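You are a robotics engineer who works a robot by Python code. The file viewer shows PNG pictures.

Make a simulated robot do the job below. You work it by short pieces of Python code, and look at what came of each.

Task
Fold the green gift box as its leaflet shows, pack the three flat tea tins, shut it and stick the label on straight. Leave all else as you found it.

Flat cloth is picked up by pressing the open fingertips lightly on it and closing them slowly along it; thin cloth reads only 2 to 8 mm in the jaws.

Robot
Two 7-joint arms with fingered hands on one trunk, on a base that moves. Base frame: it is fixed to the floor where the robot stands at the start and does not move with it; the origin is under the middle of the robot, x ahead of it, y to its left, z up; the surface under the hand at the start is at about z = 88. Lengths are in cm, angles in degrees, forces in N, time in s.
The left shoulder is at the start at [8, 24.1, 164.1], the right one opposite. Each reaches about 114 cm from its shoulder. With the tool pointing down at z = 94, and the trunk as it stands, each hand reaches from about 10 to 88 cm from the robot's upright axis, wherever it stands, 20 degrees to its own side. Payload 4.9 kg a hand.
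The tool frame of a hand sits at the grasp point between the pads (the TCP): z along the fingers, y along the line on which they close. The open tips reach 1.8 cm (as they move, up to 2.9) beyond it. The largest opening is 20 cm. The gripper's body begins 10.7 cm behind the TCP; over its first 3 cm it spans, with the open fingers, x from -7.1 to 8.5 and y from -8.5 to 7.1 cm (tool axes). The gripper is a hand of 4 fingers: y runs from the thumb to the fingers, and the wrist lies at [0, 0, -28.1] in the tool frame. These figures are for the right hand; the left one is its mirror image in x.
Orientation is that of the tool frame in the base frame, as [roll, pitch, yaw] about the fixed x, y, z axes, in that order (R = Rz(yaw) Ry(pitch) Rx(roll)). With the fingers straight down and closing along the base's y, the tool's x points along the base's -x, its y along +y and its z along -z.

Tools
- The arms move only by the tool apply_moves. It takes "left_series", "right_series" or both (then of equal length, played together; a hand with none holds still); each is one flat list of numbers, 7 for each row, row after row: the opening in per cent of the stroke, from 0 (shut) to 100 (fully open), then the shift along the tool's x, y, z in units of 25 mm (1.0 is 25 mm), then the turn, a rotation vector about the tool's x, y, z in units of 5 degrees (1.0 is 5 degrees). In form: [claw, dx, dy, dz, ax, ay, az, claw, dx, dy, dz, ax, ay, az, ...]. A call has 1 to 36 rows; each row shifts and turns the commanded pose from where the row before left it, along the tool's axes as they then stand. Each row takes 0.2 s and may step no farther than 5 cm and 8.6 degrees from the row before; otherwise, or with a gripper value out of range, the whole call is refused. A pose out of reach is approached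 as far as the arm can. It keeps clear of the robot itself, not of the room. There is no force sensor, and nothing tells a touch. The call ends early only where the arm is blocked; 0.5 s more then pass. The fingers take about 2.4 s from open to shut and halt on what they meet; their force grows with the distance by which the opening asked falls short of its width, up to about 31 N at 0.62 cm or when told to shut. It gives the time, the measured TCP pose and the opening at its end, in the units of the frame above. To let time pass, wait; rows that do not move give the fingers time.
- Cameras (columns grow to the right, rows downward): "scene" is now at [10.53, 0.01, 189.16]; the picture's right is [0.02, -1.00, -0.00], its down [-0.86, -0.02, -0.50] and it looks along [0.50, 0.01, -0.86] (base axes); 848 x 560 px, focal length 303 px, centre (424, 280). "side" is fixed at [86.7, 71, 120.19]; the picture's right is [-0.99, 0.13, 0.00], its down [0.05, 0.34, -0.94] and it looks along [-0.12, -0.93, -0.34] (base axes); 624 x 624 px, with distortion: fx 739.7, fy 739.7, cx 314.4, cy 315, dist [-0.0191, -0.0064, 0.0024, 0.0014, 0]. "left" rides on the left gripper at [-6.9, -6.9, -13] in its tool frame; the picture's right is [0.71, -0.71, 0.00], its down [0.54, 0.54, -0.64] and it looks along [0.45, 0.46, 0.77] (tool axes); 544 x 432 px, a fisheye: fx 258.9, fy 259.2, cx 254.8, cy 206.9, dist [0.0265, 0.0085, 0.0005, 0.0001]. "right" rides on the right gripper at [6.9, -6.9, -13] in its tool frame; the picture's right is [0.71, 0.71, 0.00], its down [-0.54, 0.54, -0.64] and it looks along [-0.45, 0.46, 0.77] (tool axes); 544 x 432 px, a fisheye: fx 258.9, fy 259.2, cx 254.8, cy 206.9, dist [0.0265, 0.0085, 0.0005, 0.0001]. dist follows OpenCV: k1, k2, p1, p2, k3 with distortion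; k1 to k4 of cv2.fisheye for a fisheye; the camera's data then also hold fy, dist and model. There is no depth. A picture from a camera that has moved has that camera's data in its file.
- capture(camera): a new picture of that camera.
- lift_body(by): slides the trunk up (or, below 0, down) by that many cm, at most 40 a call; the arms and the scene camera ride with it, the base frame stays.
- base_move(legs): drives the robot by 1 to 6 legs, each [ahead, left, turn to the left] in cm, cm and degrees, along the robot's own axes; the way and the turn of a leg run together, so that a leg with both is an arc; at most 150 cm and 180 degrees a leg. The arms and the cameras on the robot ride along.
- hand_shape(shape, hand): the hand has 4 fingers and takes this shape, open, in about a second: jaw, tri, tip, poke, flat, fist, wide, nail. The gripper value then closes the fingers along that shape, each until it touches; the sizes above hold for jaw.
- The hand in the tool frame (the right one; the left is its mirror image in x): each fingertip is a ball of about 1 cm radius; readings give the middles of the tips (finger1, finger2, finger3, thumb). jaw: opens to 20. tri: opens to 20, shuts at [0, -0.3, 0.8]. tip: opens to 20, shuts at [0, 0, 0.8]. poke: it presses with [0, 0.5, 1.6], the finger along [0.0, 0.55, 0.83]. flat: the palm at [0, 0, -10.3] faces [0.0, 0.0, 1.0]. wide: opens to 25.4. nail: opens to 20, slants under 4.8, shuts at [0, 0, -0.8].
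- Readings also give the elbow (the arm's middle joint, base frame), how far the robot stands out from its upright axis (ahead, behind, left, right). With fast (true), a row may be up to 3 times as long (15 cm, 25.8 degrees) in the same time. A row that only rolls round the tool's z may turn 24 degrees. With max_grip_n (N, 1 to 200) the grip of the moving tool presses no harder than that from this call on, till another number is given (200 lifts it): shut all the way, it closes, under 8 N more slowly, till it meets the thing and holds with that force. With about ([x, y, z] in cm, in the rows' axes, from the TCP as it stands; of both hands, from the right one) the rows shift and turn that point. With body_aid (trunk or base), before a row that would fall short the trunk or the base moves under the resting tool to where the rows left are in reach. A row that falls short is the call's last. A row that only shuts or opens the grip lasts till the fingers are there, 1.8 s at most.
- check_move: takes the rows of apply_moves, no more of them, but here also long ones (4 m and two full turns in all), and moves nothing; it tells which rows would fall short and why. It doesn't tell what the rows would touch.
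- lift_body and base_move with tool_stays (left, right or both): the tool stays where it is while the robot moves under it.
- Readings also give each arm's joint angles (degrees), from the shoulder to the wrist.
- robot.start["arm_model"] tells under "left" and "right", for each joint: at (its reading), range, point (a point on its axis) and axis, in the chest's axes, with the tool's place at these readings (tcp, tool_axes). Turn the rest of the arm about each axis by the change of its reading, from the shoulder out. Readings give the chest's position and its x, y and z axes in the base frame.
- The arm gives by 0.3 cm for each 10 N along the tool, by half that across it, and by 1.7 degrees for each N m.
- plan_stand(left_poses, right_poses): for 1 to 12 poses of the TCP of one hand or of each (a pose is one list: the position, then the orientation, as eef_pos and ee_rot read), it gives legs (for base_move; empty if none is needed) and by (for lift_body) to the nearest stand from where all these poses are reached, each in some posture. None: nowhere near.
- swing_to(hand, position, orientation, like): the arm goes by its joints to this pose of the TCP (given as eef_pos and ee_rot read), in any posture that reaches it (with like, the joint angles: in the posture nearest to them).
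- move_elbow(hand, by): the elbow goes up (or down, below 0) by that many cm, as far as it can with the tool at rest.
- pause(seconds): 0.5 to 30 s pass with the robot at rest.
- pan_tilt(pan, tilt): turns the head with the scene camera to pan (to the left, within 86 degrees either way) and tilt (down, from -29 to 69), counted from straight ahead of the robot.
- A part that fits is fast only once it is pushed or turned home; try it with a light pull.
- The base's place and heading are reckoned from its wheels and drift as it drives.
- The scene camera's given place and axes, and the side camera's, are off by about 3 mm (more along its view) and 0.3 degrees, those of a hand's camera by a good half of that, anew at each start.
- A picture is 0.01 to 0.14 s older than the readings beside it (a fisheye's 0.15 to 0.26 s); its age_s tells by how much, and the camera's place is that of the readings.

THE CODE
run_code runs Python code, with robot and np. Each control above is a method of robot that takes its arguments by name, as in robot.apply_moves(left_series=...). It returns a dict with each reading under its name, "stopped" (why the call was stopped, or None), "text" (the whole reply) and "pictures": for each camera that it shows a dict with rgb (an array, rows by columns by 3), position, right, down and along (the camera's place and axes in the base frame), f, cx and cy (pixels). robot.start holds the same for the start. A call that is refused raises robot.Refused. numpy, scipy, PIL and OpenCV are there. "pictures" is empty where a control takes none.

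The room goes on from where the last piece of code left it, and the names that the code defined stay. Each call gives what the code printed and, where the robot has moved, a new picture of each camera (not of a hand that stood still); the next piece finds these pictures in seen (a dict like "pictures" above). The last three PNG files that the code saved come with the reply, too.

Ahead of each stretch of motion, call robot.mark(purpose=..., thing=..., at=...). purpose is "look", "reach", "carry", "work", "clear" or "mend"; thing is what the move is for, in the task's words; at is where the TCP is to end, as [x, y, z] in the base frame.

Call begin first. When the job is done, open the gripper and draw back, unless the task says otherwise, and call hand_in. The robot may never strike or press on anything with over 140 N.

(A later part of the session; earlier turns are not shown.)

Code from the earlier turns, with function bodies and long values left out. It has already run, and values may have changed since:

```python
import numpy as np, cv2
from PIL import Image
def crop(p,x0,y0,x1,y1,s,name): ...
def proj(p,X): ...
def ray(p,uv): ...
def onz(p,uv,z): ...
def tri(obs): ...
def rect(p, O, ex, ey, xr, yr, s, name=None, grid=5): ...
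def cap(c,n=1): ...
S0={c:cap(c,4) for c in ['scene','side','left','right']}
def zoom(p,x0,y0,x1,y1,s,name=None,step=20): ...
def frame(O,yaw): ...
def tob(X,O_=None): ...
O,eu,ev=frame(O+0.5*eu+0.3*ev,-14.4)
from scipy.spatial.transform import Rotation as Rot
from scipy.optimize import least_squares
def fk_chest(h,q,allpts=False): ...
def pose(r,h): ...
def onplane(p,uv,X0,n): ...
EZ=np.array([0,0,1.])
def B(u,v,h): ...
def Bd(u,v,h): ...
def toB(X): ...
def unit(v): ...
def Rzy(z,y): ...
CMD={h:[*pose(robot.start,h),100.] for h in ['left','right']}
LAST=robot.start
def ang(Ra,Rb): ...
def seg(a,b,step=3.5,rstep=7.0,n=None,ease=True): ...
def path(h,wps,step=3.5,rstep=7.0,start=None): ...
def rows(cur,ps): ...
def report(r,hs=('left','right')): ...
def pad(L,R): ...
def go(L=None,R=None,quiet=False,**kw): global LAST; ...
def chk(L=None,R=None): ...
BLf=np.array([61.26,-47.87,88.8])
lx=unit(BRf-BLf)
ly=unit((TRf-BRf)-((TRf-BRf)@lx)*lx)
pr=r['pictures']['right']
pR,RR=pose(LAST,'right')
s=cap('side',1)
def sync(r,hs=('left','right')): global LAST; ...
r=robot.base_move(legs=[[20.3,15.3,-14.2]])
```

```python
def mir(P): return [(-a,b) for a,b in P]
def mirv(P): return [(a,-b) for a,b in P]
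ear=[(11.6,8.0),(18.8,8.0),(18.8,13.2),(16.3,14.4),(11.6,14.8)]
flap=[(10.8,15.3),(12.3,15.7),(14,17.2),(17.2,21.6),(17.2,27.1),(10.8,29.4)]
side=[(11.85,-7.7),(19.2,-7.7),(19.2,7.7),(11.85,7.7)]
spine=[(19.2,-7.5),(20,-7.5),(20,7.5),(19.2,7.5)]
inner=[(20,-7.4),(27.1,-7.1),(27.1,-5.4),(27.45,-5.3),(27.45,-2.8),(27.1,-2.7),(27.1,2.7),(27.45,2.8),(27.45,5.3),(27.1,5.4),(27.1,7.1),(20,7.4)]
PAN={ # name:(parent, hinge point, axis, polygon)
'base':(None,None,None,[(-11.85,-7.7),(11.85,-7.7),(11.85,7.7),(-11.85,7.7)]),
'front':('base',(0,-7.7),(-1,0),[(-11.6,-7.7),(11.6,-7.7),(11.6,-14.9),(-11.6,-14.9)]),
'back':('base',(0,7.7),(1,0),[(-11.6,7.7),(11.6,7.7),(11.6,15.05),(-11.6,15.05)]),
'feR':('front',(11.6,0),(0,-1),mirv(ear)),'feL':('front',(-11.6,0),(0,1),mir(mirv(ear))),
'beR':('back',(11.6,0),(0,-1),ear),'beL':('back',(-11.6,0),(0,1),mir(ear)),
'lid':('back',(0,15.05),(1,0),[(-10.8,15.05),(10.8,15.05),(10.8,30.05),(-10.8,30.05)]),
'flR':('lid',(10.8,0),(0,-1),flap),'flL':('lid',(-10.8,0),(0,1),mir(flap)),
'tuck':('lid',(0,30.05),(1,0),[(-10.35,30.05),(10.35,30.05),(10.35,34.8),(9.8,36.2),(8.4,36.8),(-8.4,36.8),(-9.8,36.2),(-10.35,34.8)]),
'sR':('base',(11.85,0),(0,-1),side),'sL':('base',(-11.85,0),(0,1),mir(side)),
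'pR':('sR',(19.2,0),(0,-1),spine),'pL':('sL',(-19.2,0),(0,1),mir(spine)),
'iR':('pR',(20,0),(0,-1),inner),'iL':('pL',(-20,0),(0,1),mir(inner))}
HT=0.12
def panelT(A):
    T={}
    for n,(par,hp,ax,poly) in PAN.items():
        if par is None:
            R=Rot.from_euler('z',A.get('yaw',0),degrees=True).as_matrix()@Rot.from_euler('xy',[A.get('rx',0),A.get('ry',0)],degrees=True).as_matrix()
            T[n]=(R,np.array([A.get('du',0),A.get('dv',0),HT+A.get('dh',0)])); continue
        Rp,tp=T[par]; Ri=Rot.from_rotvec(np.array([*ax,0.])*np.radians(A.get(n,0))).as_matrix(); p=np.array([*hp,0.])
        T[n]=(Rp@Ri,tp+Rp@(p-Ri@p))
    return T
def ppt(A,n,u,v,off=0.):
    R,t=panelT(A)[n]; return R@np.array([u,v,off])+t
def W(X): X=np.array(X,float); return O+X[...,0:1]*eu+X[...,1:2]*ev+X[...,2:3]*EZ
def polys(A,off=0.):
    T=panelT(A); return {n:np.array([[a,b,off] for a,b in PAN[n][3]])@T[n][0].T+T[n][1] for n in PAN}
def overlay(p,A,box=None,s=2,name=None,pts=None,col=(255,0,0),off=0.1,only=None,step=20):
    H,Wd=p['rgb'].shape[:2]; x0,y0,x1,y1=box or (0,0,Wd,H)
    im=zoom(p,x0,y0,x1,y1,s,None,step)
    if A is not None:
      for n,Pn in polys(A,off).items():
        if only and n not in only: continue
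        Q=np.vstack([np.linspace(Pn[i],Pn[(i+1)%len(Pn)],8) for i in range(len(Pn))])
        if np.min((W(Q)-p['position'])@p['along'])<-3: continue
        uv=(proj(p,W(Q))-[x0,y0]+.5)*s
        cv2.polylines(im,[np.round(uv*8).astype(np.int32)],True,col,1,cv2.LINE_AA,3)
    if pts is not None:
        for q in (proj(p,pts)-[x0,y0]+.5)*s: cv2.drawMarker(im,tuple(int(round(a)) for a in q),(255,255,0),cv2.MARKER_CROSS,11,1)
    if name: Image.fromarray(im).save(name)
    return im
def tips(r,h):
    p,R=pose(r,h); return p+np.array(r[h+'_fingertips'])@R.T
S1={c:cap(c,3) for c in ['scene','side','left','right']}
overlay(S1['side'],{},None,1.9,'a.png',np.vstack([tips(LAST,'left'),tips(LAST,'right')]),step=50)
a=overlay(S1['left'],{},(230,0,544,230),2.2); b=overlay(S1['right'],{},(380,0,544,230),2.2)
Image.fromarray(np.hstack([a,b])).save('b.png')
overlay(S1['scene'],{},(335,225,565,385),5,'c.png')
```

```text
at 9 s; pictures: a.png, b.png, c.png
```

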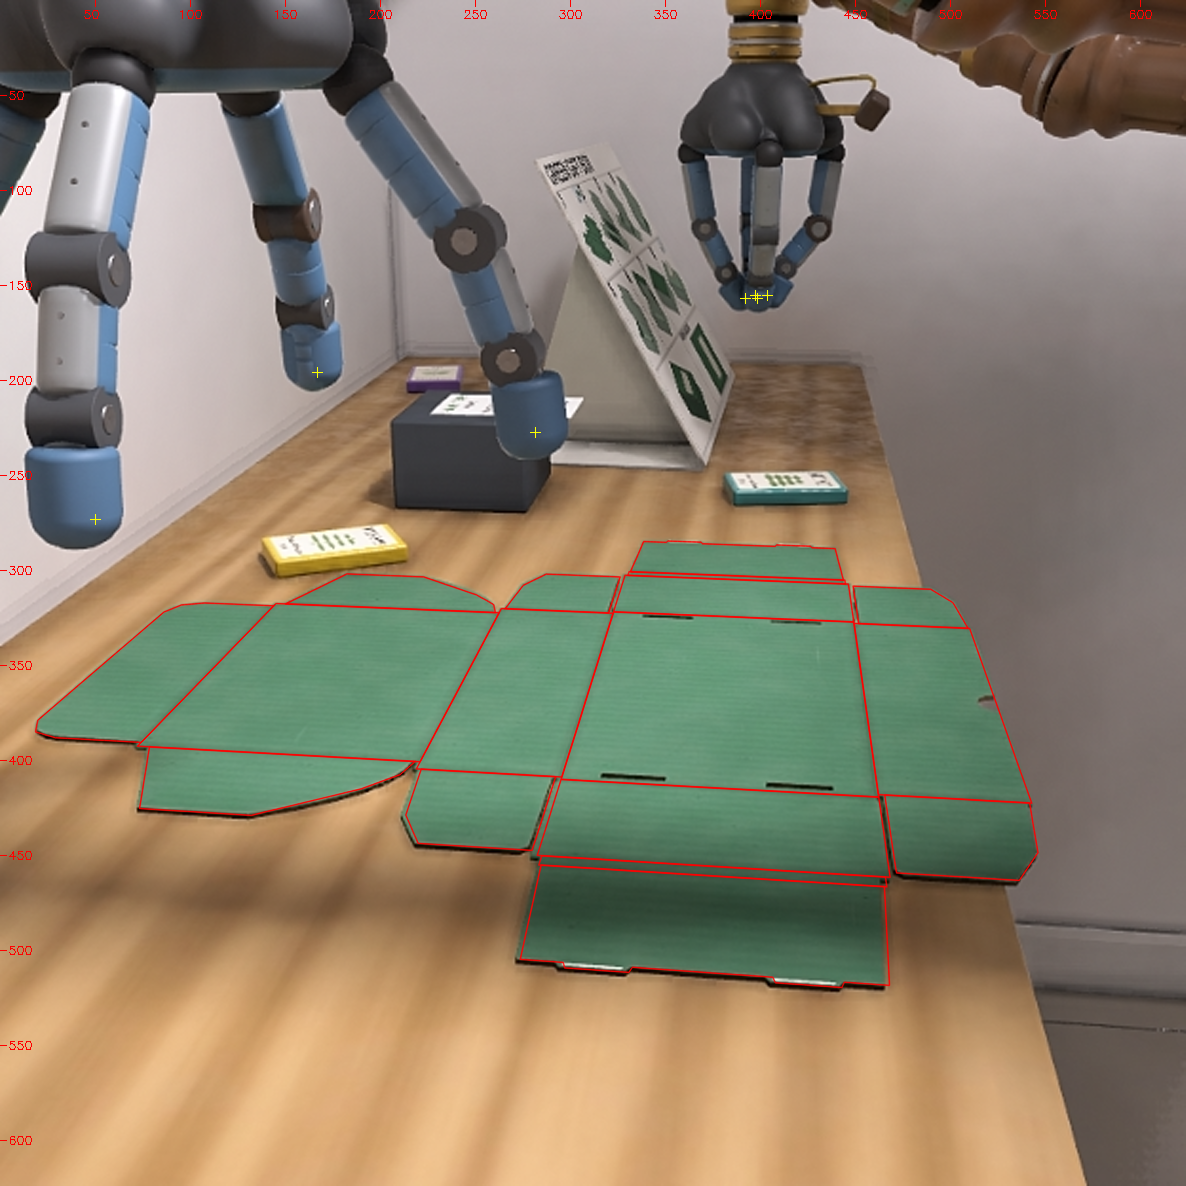

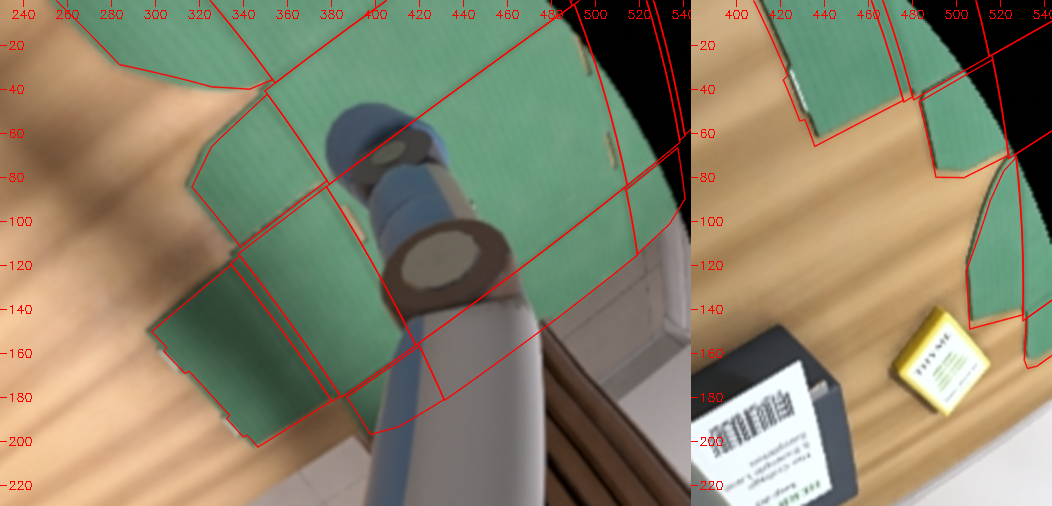

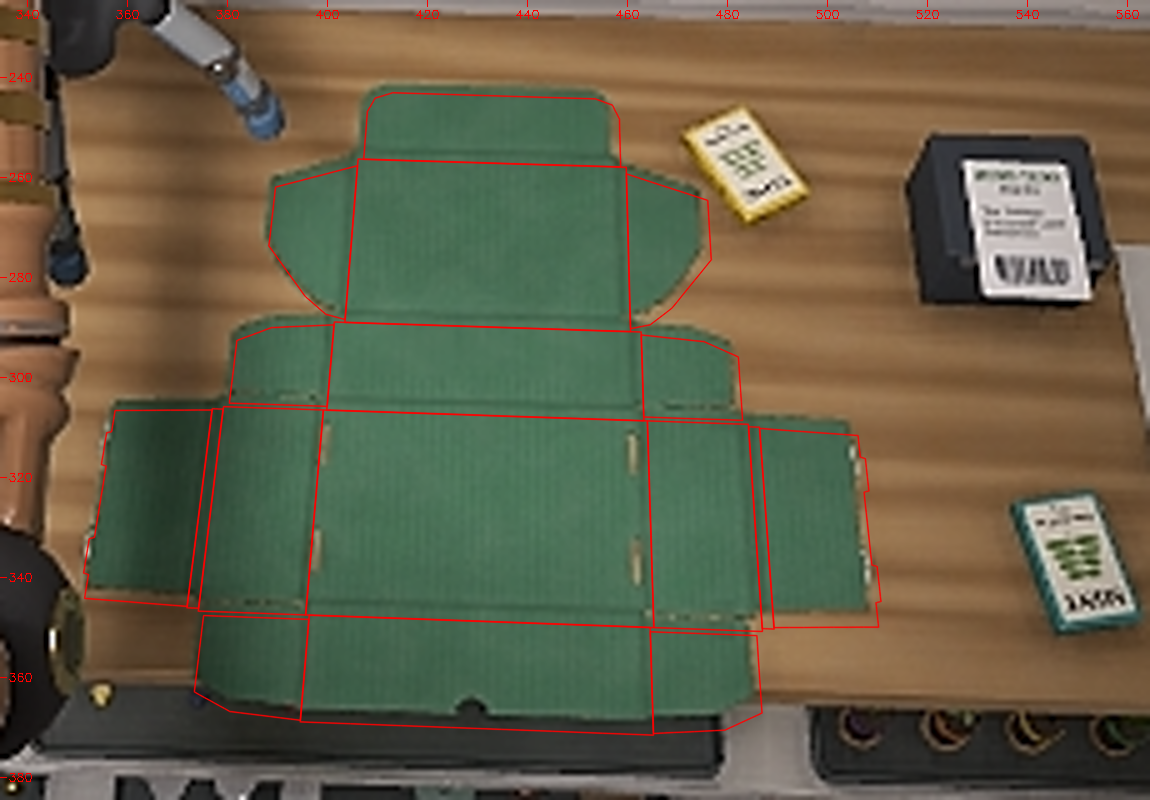

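```python
from scipy.ndimage import map_coordinates, gaussian_filter
def green(p):
    a=p['rgb'].astype(float)+4; return (a[...,1]-a[...,0])/(a[...,1]+a[...,0])
outl=[((-8.4,36.8),(8.4,36.8)),((10.35,34.8),(10.35,30.5)),((17.2,27.1),(17.2,21.6)),((11.2,29.26),(17.2,27.1)),((18.8,13.2),(18.8,8.2)),((20.3,7.39),(27.1,7.1)),((27.1,2.4),(27.1,-2.4)),((27.1,-7.1),(20.3,-7.39)),((18.8,-8.2),(18.8,-12)),((11,-14.9),(2,-14.9))]
outl=outl+[((-b[0],b[1]),(-a[0],a[1])) for a,b in outl[1:]]
def edgeobs(p,A={},rng=6):
    g=green(p); obs=[]
    for a,b in outl:
        a=np.array(a);b=np.array(b); d=unit(b-a); n=np.array([-d[1],d[0]])
        for t in np.linspace(.12,.88,6):
            q=a+(b-a)*t; X=W(ppt(A,'base',*q,0.0)); X2=W(ppt(A,'base',*(q+d*.1),0.0)); X3=W(ppt(A,'base',*(q+n*.1),0.0))
            if (X-p['position'])@p['along']<5: continue
            uv,uv2,uv3=proj(p,[X,X2,X3]); tt=unit(uv2-uv); nn=np.array([-tt[1],tt[0]]); nn*=np.sign(nn@(uv3-uv))
            if not(8<uv[0]<g.shape[1]-8 and 8<uv[1]<g.shape[0]-8): continue
            ss=np.arange(-rng,rng+.01,.25); pr=map_coordinates(g,[uv[1]+ss*nn[1],uv[0]+ss*nn[0]],order=1)
            gi,go_=pr[:4].mean(),pr[-4:].mean()
            if not(gi>0.1 and go_<0.0 and go_>-0.35): continue
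            m=(gi+go_)/2; k=np.where((pr[:-1]>m)&(pr[1:]<=m))[0]
            if len(k)!=1: continue
            k=k[0]; s=ss[k]+.25*(pr[k]-m)/(pr[k]-pr[k+1]); obs.append((q,uv+s*nn,nn))
    return obs
def fitflat(ps,keys=('du','dv','yaw'),A0={}):
    A=dict(A0)
    for it in range(2):
        ob=[(p,edgeobs(p,A)) for p in ps]
        def f(x):
            A.update(zip(keys,x)); R,t=panelT(A)['base']
            return np.concatenate([np.sum((proj(p,W(np.array([[*o[0],0] for o in oo])@R.T+t))-[o[1] for o in oo])*[o[2] for o in oo],1) for p,oo in ob if oo])
        s=least_squares(f,[A.get(k,0.) for k in keys],loss='soft_l1',f_scale=.5); A.update(zip(keys,s.x))
    return {k:round(float(v),2) for k,v in A.items()},[len(oo) for p,oo in ob],float(np.sqrt(np.mean(s.fun**2)))
for nm,S in (('start',S0),('now',S1)):
    for c in S: 
        try: print(nm,c,fitflat([S[c]]))
        except Exception as e: print(nm,c,e)
    print(nm,'hands',fitflat([S['left'],S['right']],('du','dv','yaw','dh')))
print(fitflat([S0['left'],S0['right'],S0['side']],('du','dv','yaw','dh')))
```

```text
start scene ({'du': -0.54, 'dv': 1.03, 'yaw': 0.15}, [97], 0.4247227915700684)
start side ({'du': 0.09, 'dv': 0.06, 'yaw': -0.22}, [114], 0.574042818060646)
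start left ({'du': -0.08, 'dv': 0.14, 'yaw': -0.56}, [28], 0.4558709711835359)
start right ({'du': -0.02, 'dv': -0.13, 'yaw': -0.21}, [65], 1.1551968637439984)
start hands ({'du': -0.23, 'dv': 0.01, 'yaw': -0.27, 'dh': -0.37}, [28, 65], 0.8029837944547743)
now scene ({'du': -0.37, 'dv': 0.96, 'yaw': 0.35}, [102], 0.4565643957465276)
now side ({'du': 0.08, 'dv': 0.05, 'yaw': -0.23}, [114], 0.6278078671115496)
now left ({'du': -0.31, 'dv': -0.01, 'yaw': -0.25}, [40], 0.2616767560567442)
now right ({'du': -0.34, 'dv': -0.37, 'yaw': 0.06}, [33], 0.5212165160197508)
now hands ({'du': -0.38, 'dv': -0.13, 'yaw': -0.37, 'dh': -0.03}, [40, 32], 0.6347885302486548)
({'du': -0.04, 'dv': 0.04, 'yaw': -0.29, 'dh': 0.06}, [28, 65, 114], 0.8537939987490937)
at 9 s; pictures: none, as the robot has not moved
```

```python
O,eu,ev=frame(B(-0.27,-0.08,0),-14.62)
FIX={'side':Bd(-0.35,-0.13,0),'scene':np.zeros(3)}
def fixcam(c,p):
    p=dict(p)
    if p.get('fixed'): return p
    if c=='side':
        p['position']=p['position']+FIX['side']
    if c=='scene':
        M=np.stack([p['right'],p['down'],p['along']],1)@Rot.from_rotvec(FIX['scene']).as_matrix(); p['right'],p['down'],p['along']=M.T
    p['fixed']=True
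    return p
ob=edgeobs(S1['scene'],{'dv':1.0})
def f(x):
    FIX['scene']=x; p=fixcam('scene',S1['scene'])
    return np.sum((proj(p,W(np.array([[*o[0],HT] for o in ob])))-[o[1] for o in ob])*[o[2] for o in ob],1)
s=least_squares(f,np.zeros(3)); FIX['scene']=s.x; print(np.degrees(s.x),np.std(s.fun))
def look(c,n=2): return fixcam(c,cap(c,n))
print(fitflat([fixcam('side',S1['side'])]),fitflat([fixcam('scene',S1['scene'])]))
def Rcam(h,z,camdir):
    # tool z and the side on which the hand camera sits, both in box axes
    z=unit(Bd(*z)); c=Bd(*camdir); c=unit(c-(c@z)*z); s=np.cross(z,c)
    y=(-c+s)/np.sqrt(2) if h=='right' else (-c-s)/np.sqrt(2)
    return Rzy(z,y)
def Rb(z,y): return Rzy(Bd(*z),Bd(*y))
Rhold=Rcam('right',(0,0,-1),(1,0,0))
print(toB(O+Rhold@[6.9,-6.9,-13]), toB(O+Rcam('left',(0,0,-1),(1,0,0))@[-6.9,-6.9,-13]))
RnailL=Rb((0,0,-1),(-1,0,0))
pr_=path('right',[(B(0,-2,14.5),Rhold,40)])
pl_=path('left',[(B(-18.5,24.3,17),RnailL,23,dict(n=len(pr_)))])
print(len(pr_)); r=chk(pl_,pr_)
```

```text
[-0.43408845  0.12972196  0.55208169] 0.312608249406207
({'du': 0.0, 'dv': 0.01, 'yaw': -0.01}, [114], 0.6277604908623865) ({'du': -0.01, 'dv': 0.04, 'yaw': -0.03}, [102], 0.6741107849190451)
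[9.75807358e+00 5.75326521e-15 1.30000000e+01] [9.75807358e+00 5.75326521e-15 1.30000000e+01]
19
every row is in reach
left fingertips at the last pose, as now bent (base frame): [[108.7, 9.1, 104.4], [100.9, 22.6, 104.4], [87.4, 14.7, 104.4], [95.3, 1.3, 104.4]]
right fingertips at the last pose, as now bent (base frame): [[67.3, 0.1, 101.6], [67.6, 1.3, 101.5], [68.9, 1.0, 101.6], [68.5, -0.3, 101.7]]
at 9 s; pictures: scene, side
```

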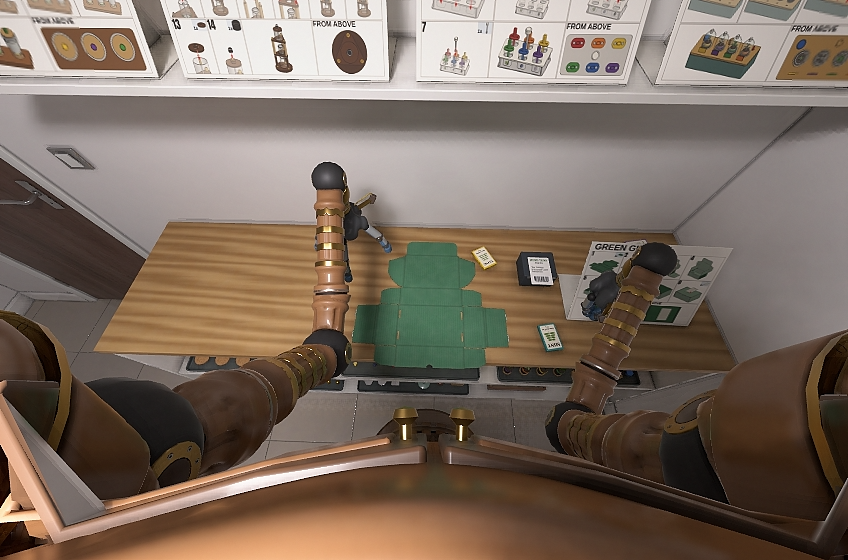

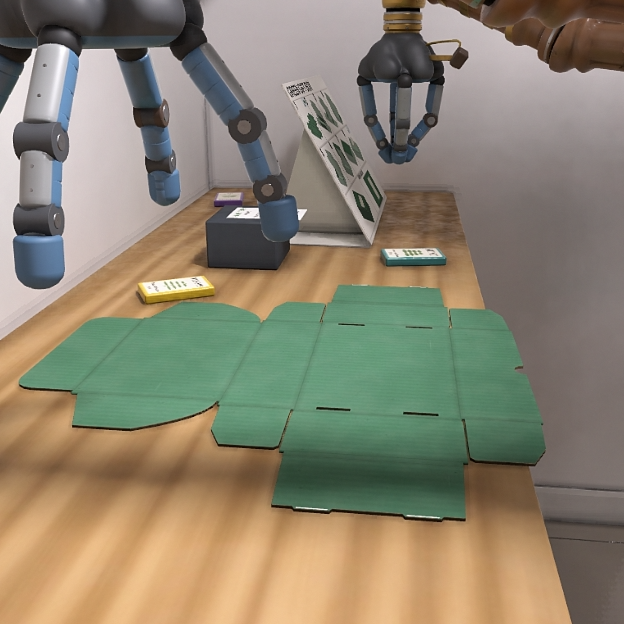

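```python
robot.mark(purpose='reach',thing='green gift box: floor and lid flap',at=B(-18.5,24.3,17).round(1).tolist())
r=robot.hand_shape(shape='nail',hand='left'); print(r['left_fingertips'],r['left_finger_gap'])
for w in pl_: w[2]=20
for w in pr_: w[2]=40
r=go(pl_,pr_)
print(r['left_fingertips'],r['right_fingertips'])
```

```text
[[-14.23, 0.04, -1.0], [0.08, 11.02, 0.88], [14.2, -0.04, -0.95], [-0.04, -11.02, 0.83]] 19.99
left tcp [-18.57  24.18  17.23] err [-0.07 -0.12  0.23] rot err 0.3 gap 3.99 nail q [-11.3, 29.1, 8.0, 76.0, -4.2, -104.5, 92.3]
right tcp [ 0.1  -1.92 14.55] err [0.1  0.08 0.05] rot err 0.2 gap 7.88 jaw q [15.5, 2.9, -47.3, 109.4, 1.9, -111.2, -101.5]
t 15.2 stopped None chest [22.36, 12.74, 164.03]
[[-14.49, -0.01, -1.2], [-0.07, 2.96, -0.82], [14.36, 0.0, -1.07], [0.05, -3.02, -0.84]] [[4.89, -0.01, 0.76], [0.01, 4.93, 0.83], [-4.87, -0.04, 0.82], [0.06, -4.97, 0.79]]
at 15 s; pictures: scene, right, left, side
```

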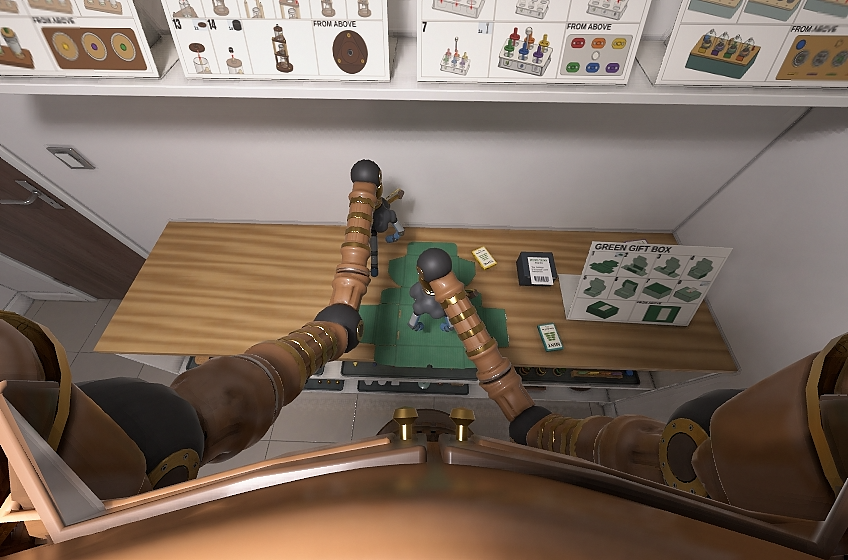

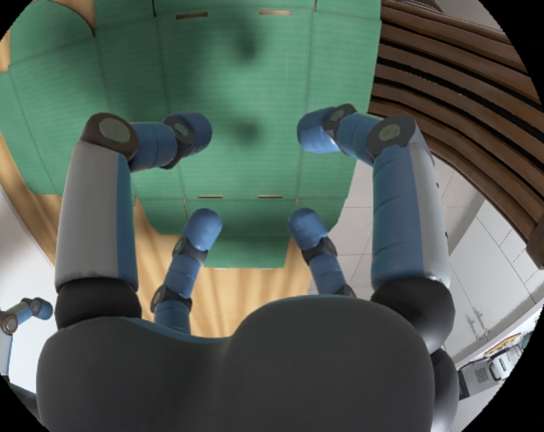

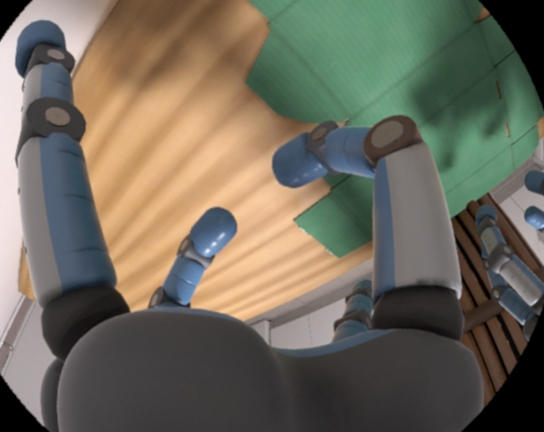

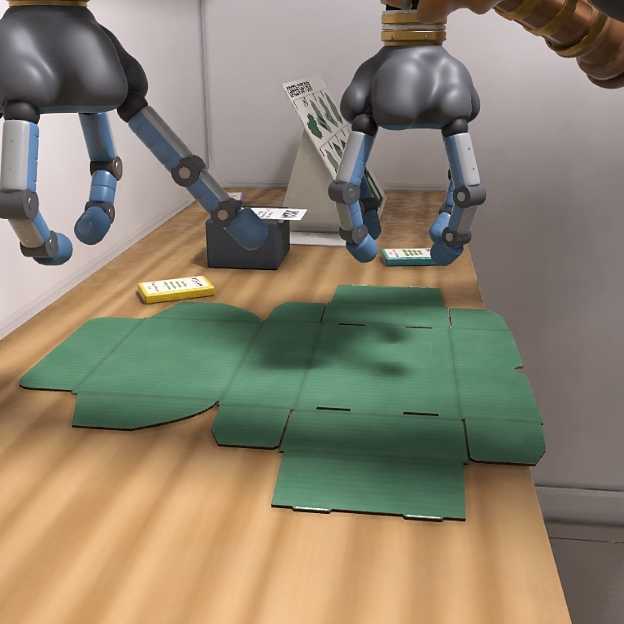

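```python
s=look('side',4); l=look('left',4); rr=look('right',2)
overlay(s,None,(0,60,280,290),4.5,'a.png',tips(LAST,'left'))
overlay(l,{},(140,60,440,320),4,'b.png',tips(LAST,'left'))
overlay(s,None,(320,100,500,290),5,'c.png',tips(LAST,'right'))
print(fitflat([l]),fitflat([rr]))
```

```text
({'du': -0.01, 'dv': 0.23, 'yaw': 0.11}, [42], 0.5151120287733083) ({'du': 0.38, 'dv': 0.29, 'yaw': -0.01}, [34], 0.9903560643281452)
at 15 s; pictures: a.png, b.png, c.png
```

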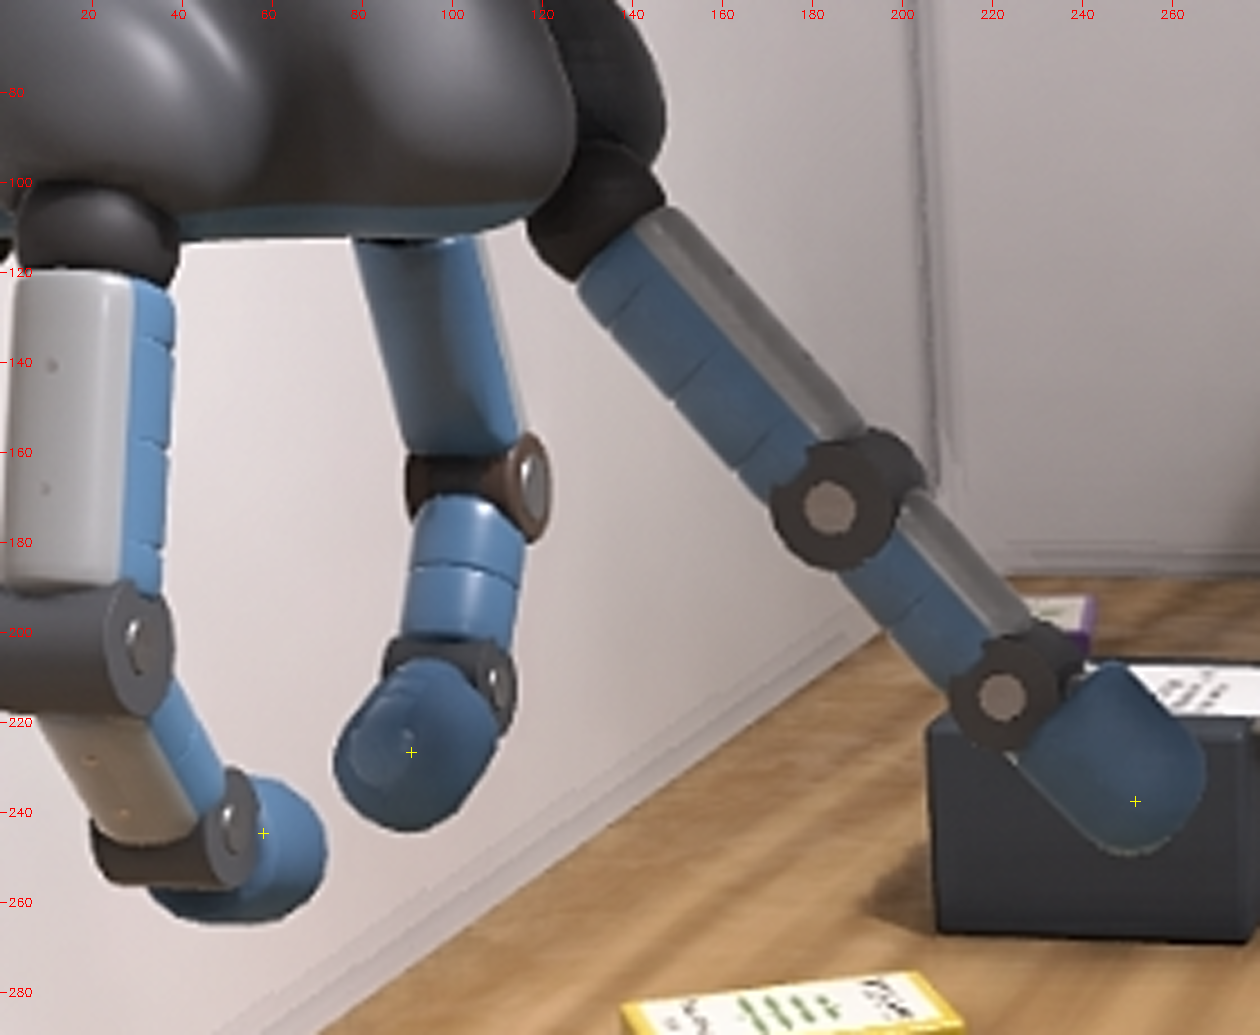

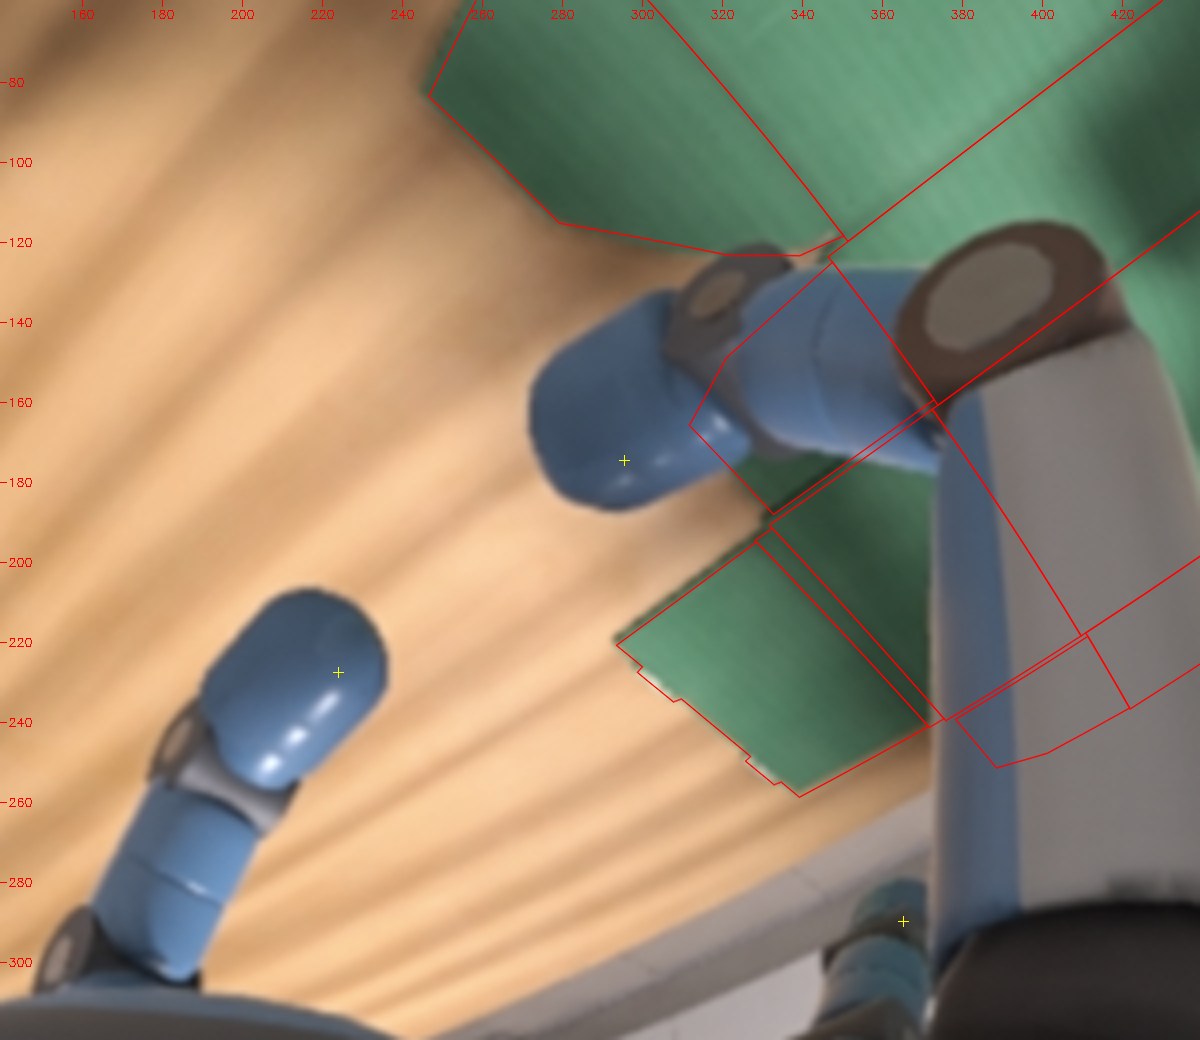

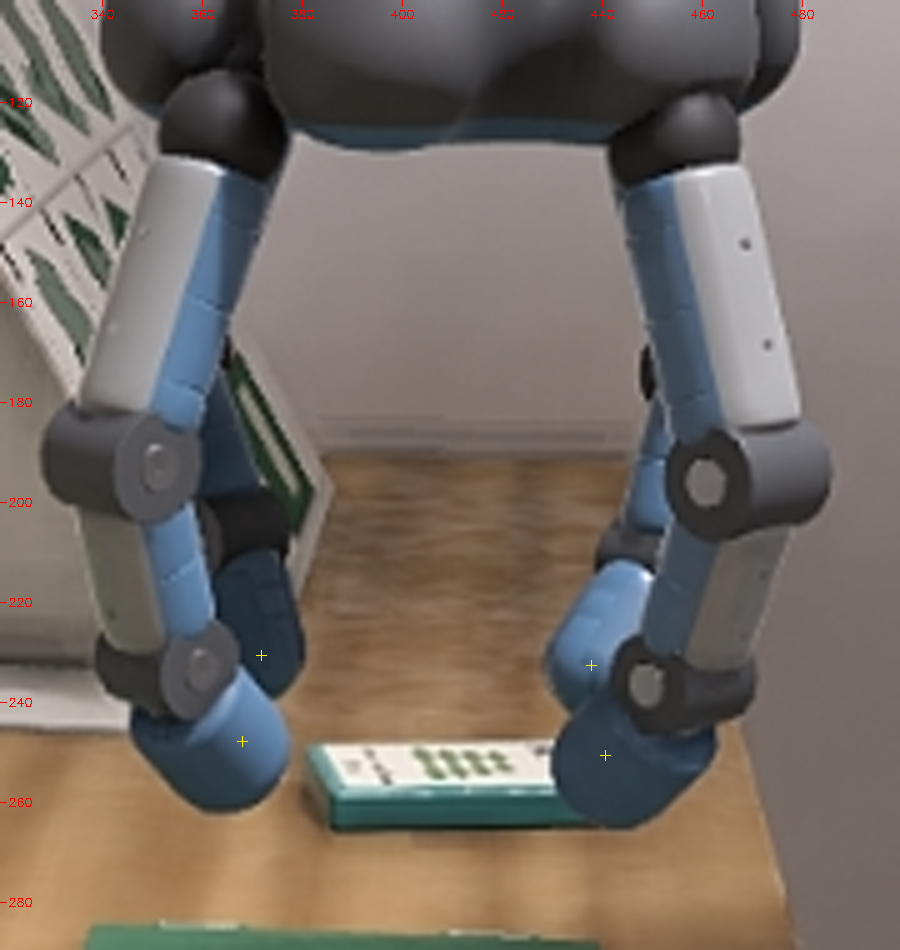

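```python
robot.mark(purpose='reach',thing='green gift box: floor and lid flap',at=B(-16.3,24.4,1.2).round(1).tolist())
r=robot.lift_body(by=-11.0)
for h in CMD: CMD[h][0]=CMD[h][0]-[0,0,11.0]
LAST=r; report(r)
def rotB(axis,deg): return Rot.from_rotvec(unit(Bd(*axis))*np.radians(deg)).as_matrix()
t=np.radians(6)
RnailL=Rb((np.sin(t),0,-np.cos(t)),(-1,0,0))
pr_=path('right',[(B(0,-2,1.7),None,None,dict(n=4))])
pl_=path('left',[(B(-16.3,24.4,1.4),RnailL,None,dict(n=4))])
r=go(pl_,pr_); print(r['left_fingertips'],r['right_fingertips'])
print(toB(tips(r,'left')).round(2),toB(tips(r,'right')).round(2))
overlay(look('side'),None,(0,250,300,470),4,'a.png',tips(LAST,'left'))
overlay(look('left'),{},(140,100,440,320),4,'b.png',tips(LAST,'left'))
```

```text
left tcp [-18.64  24.19   6.15] err [-0.14 -0.11  0.15] rot err 0.3 gap 3.99 nail q [-11.0, 29.2, 7.6, 75.9, -4.0, -104.5, 92.5]
right tcp [ 0.06 -1.9   3.6 ] err [0.06 0.1  0.1 ] rot err 0.3 gap 7.88 jaw q [19.5, 3.2, -51.6, 109.4, 2.3, -111.2, -101.0]
t 17.1 stopped None chest [22.28, 12.71, 153.19]
left tcp [-16.32  24.28   1.81] err [-0.02 -0.12  0.41] rot err 0.2 gap 3.99 nail q [-11.6, 28.8, 9.9, 69.9, 1.4, -98.1, 92.2]
right tcp [ 0.08 -1.89  2.22] err [0.08 0.11 0.52] rot err 0.2 gap 8.05 jaw q [19.8, 2.5, -51.2, 107.9, 2.1, -109.2, -101.8]
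t 18.4 stopped None chest [22.2, 12.82, 153.13]
[[-14.49, -0.01, -1.2], [-0.07, 2.96, -0.82], [14.36, 0.0, -1.07], [0.05, -3.02, -0.84]] [[4.89, -0.01, 0.76], [0.06, 4.92, 0.77], [-4.87, -0.04, 0.82], [0.0, -4.87, 0.76]]
[[-16.47  38.77   2.98]
 [-19.35  24.34   2.31]
 [-16.41   9.92   2.9 ]
 [-13.41  24.24   2.97]] [[ 3.54 -5.35  1.46]
 [-3.37 -5.4   1.45]
 [-3.32  1.6   1.4 ]
 [ 3.54  1.55  1.46]]
at 18 s; pictures: scene, right, left, side, a.png, b.png
```

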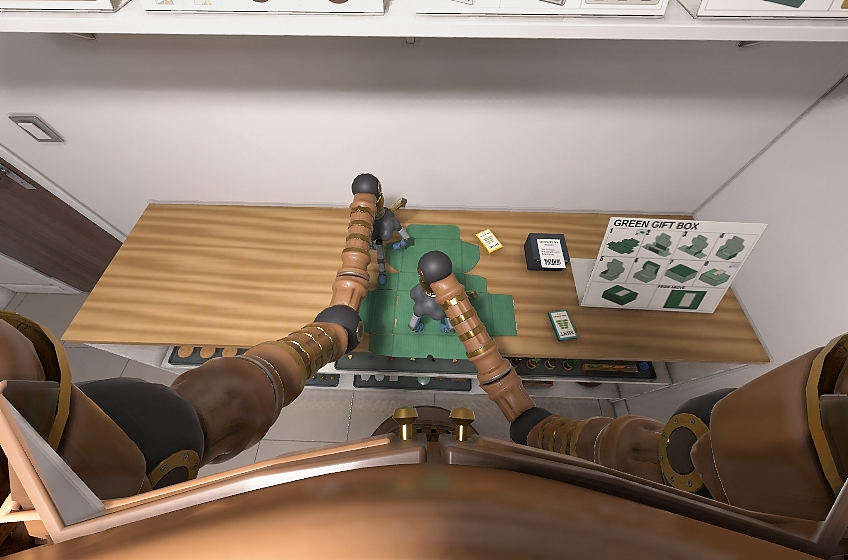

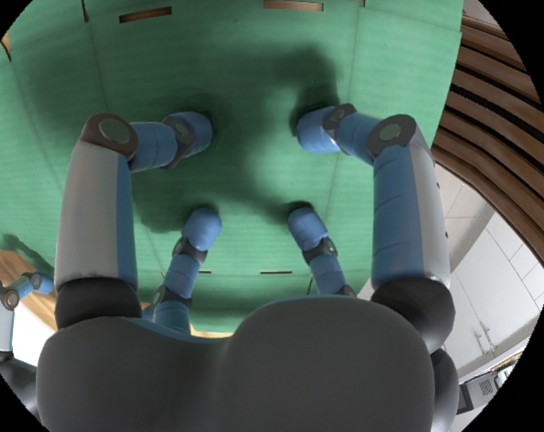

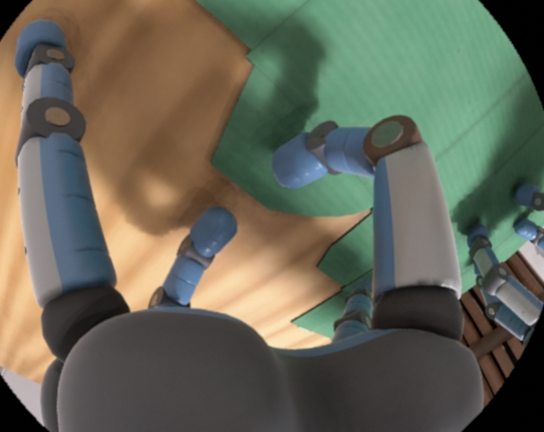

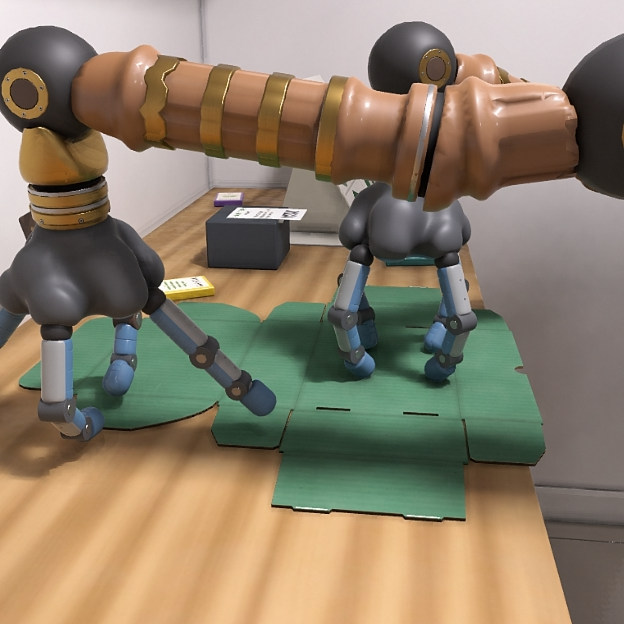

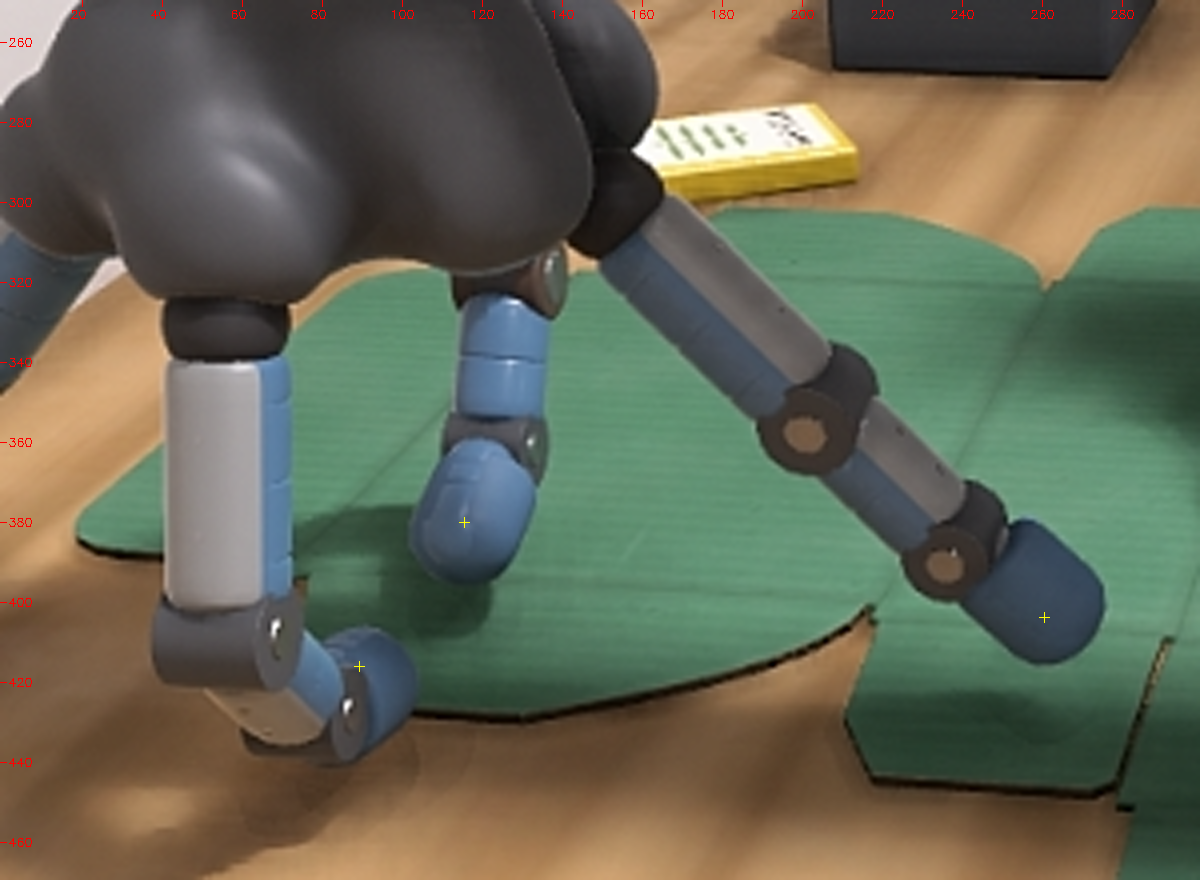

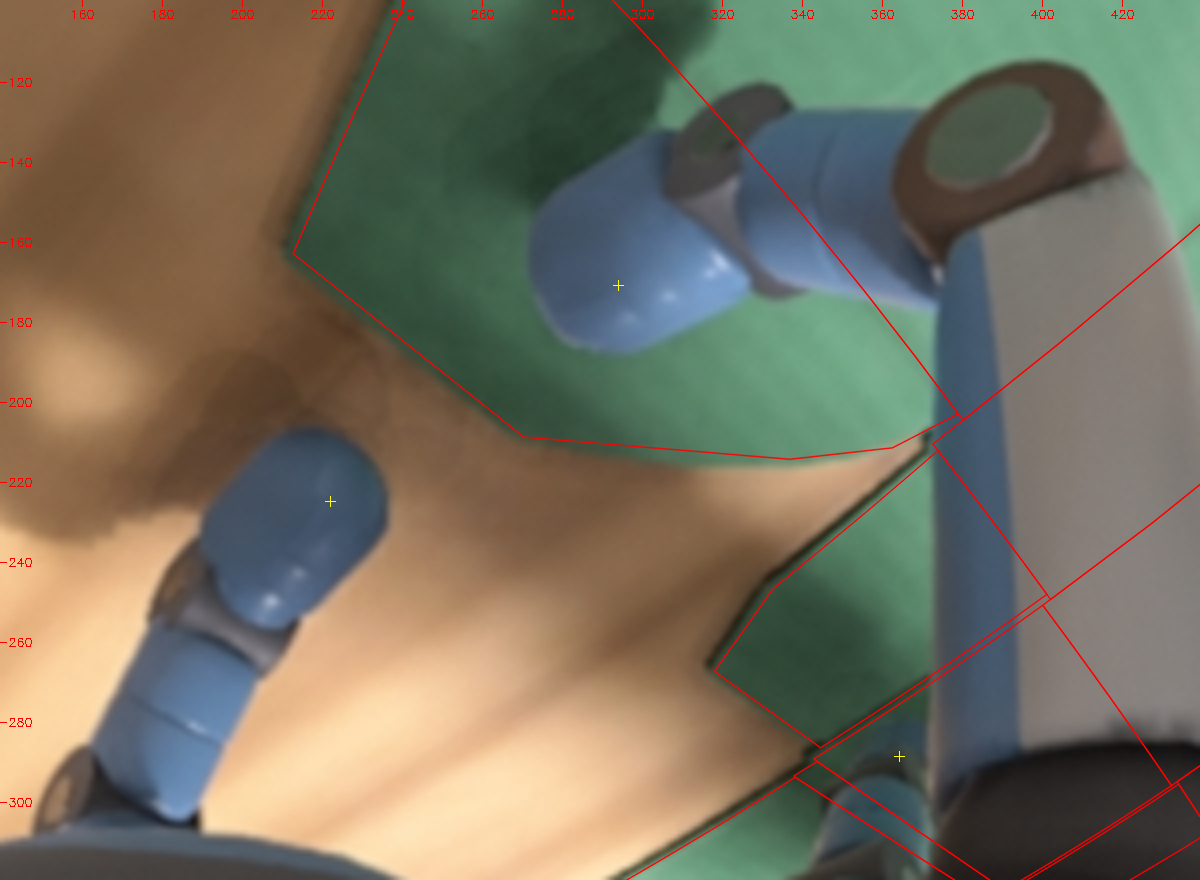

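```python
robot.mark(purpose='reach',thing='lid flap edge',at=B(-16.3,24.4,0.5).round(1).tolist())
r=go(L=path('left',[(B(-16.3,24.5,0.35),None,None,dict(n=2))])); print(r['left_fingertips'])
print(toB(tips(r,'left')).round(2))
overlay(look('side'),None,(0,330,200,470),5,'a.png',tips(LAST,'left'))
overlay(look('left'),{},(140,100,440,320),4,'b.png',tips(LAST,'left'))
```

```text
left tcp [-16.19  24.32   0.71] err [ 0.11 -0.18  0.36] rot err 0.2 gap 3.99 nail q [-11.6, 29.0, 10.0, 68.2, 1.4, -96.6, 92.1]
t 19.2 stopped None chest [22.21, 12.8, 153.11]
[[-14.49, -0.01, -1.2], [-0.07, 2.96, -0.82], [14.36, 0.0, -1.07], [0.05, -3.02, -0.84]]
[[-16.34  38.82   1.88]
 [-19.22  24.39   1.21]
 [-16.27   9.97   1.8 ]
 [-13.28  24.28   1.87]]
at 19 s; pictures: scene, left, side, a.png, b.png
```

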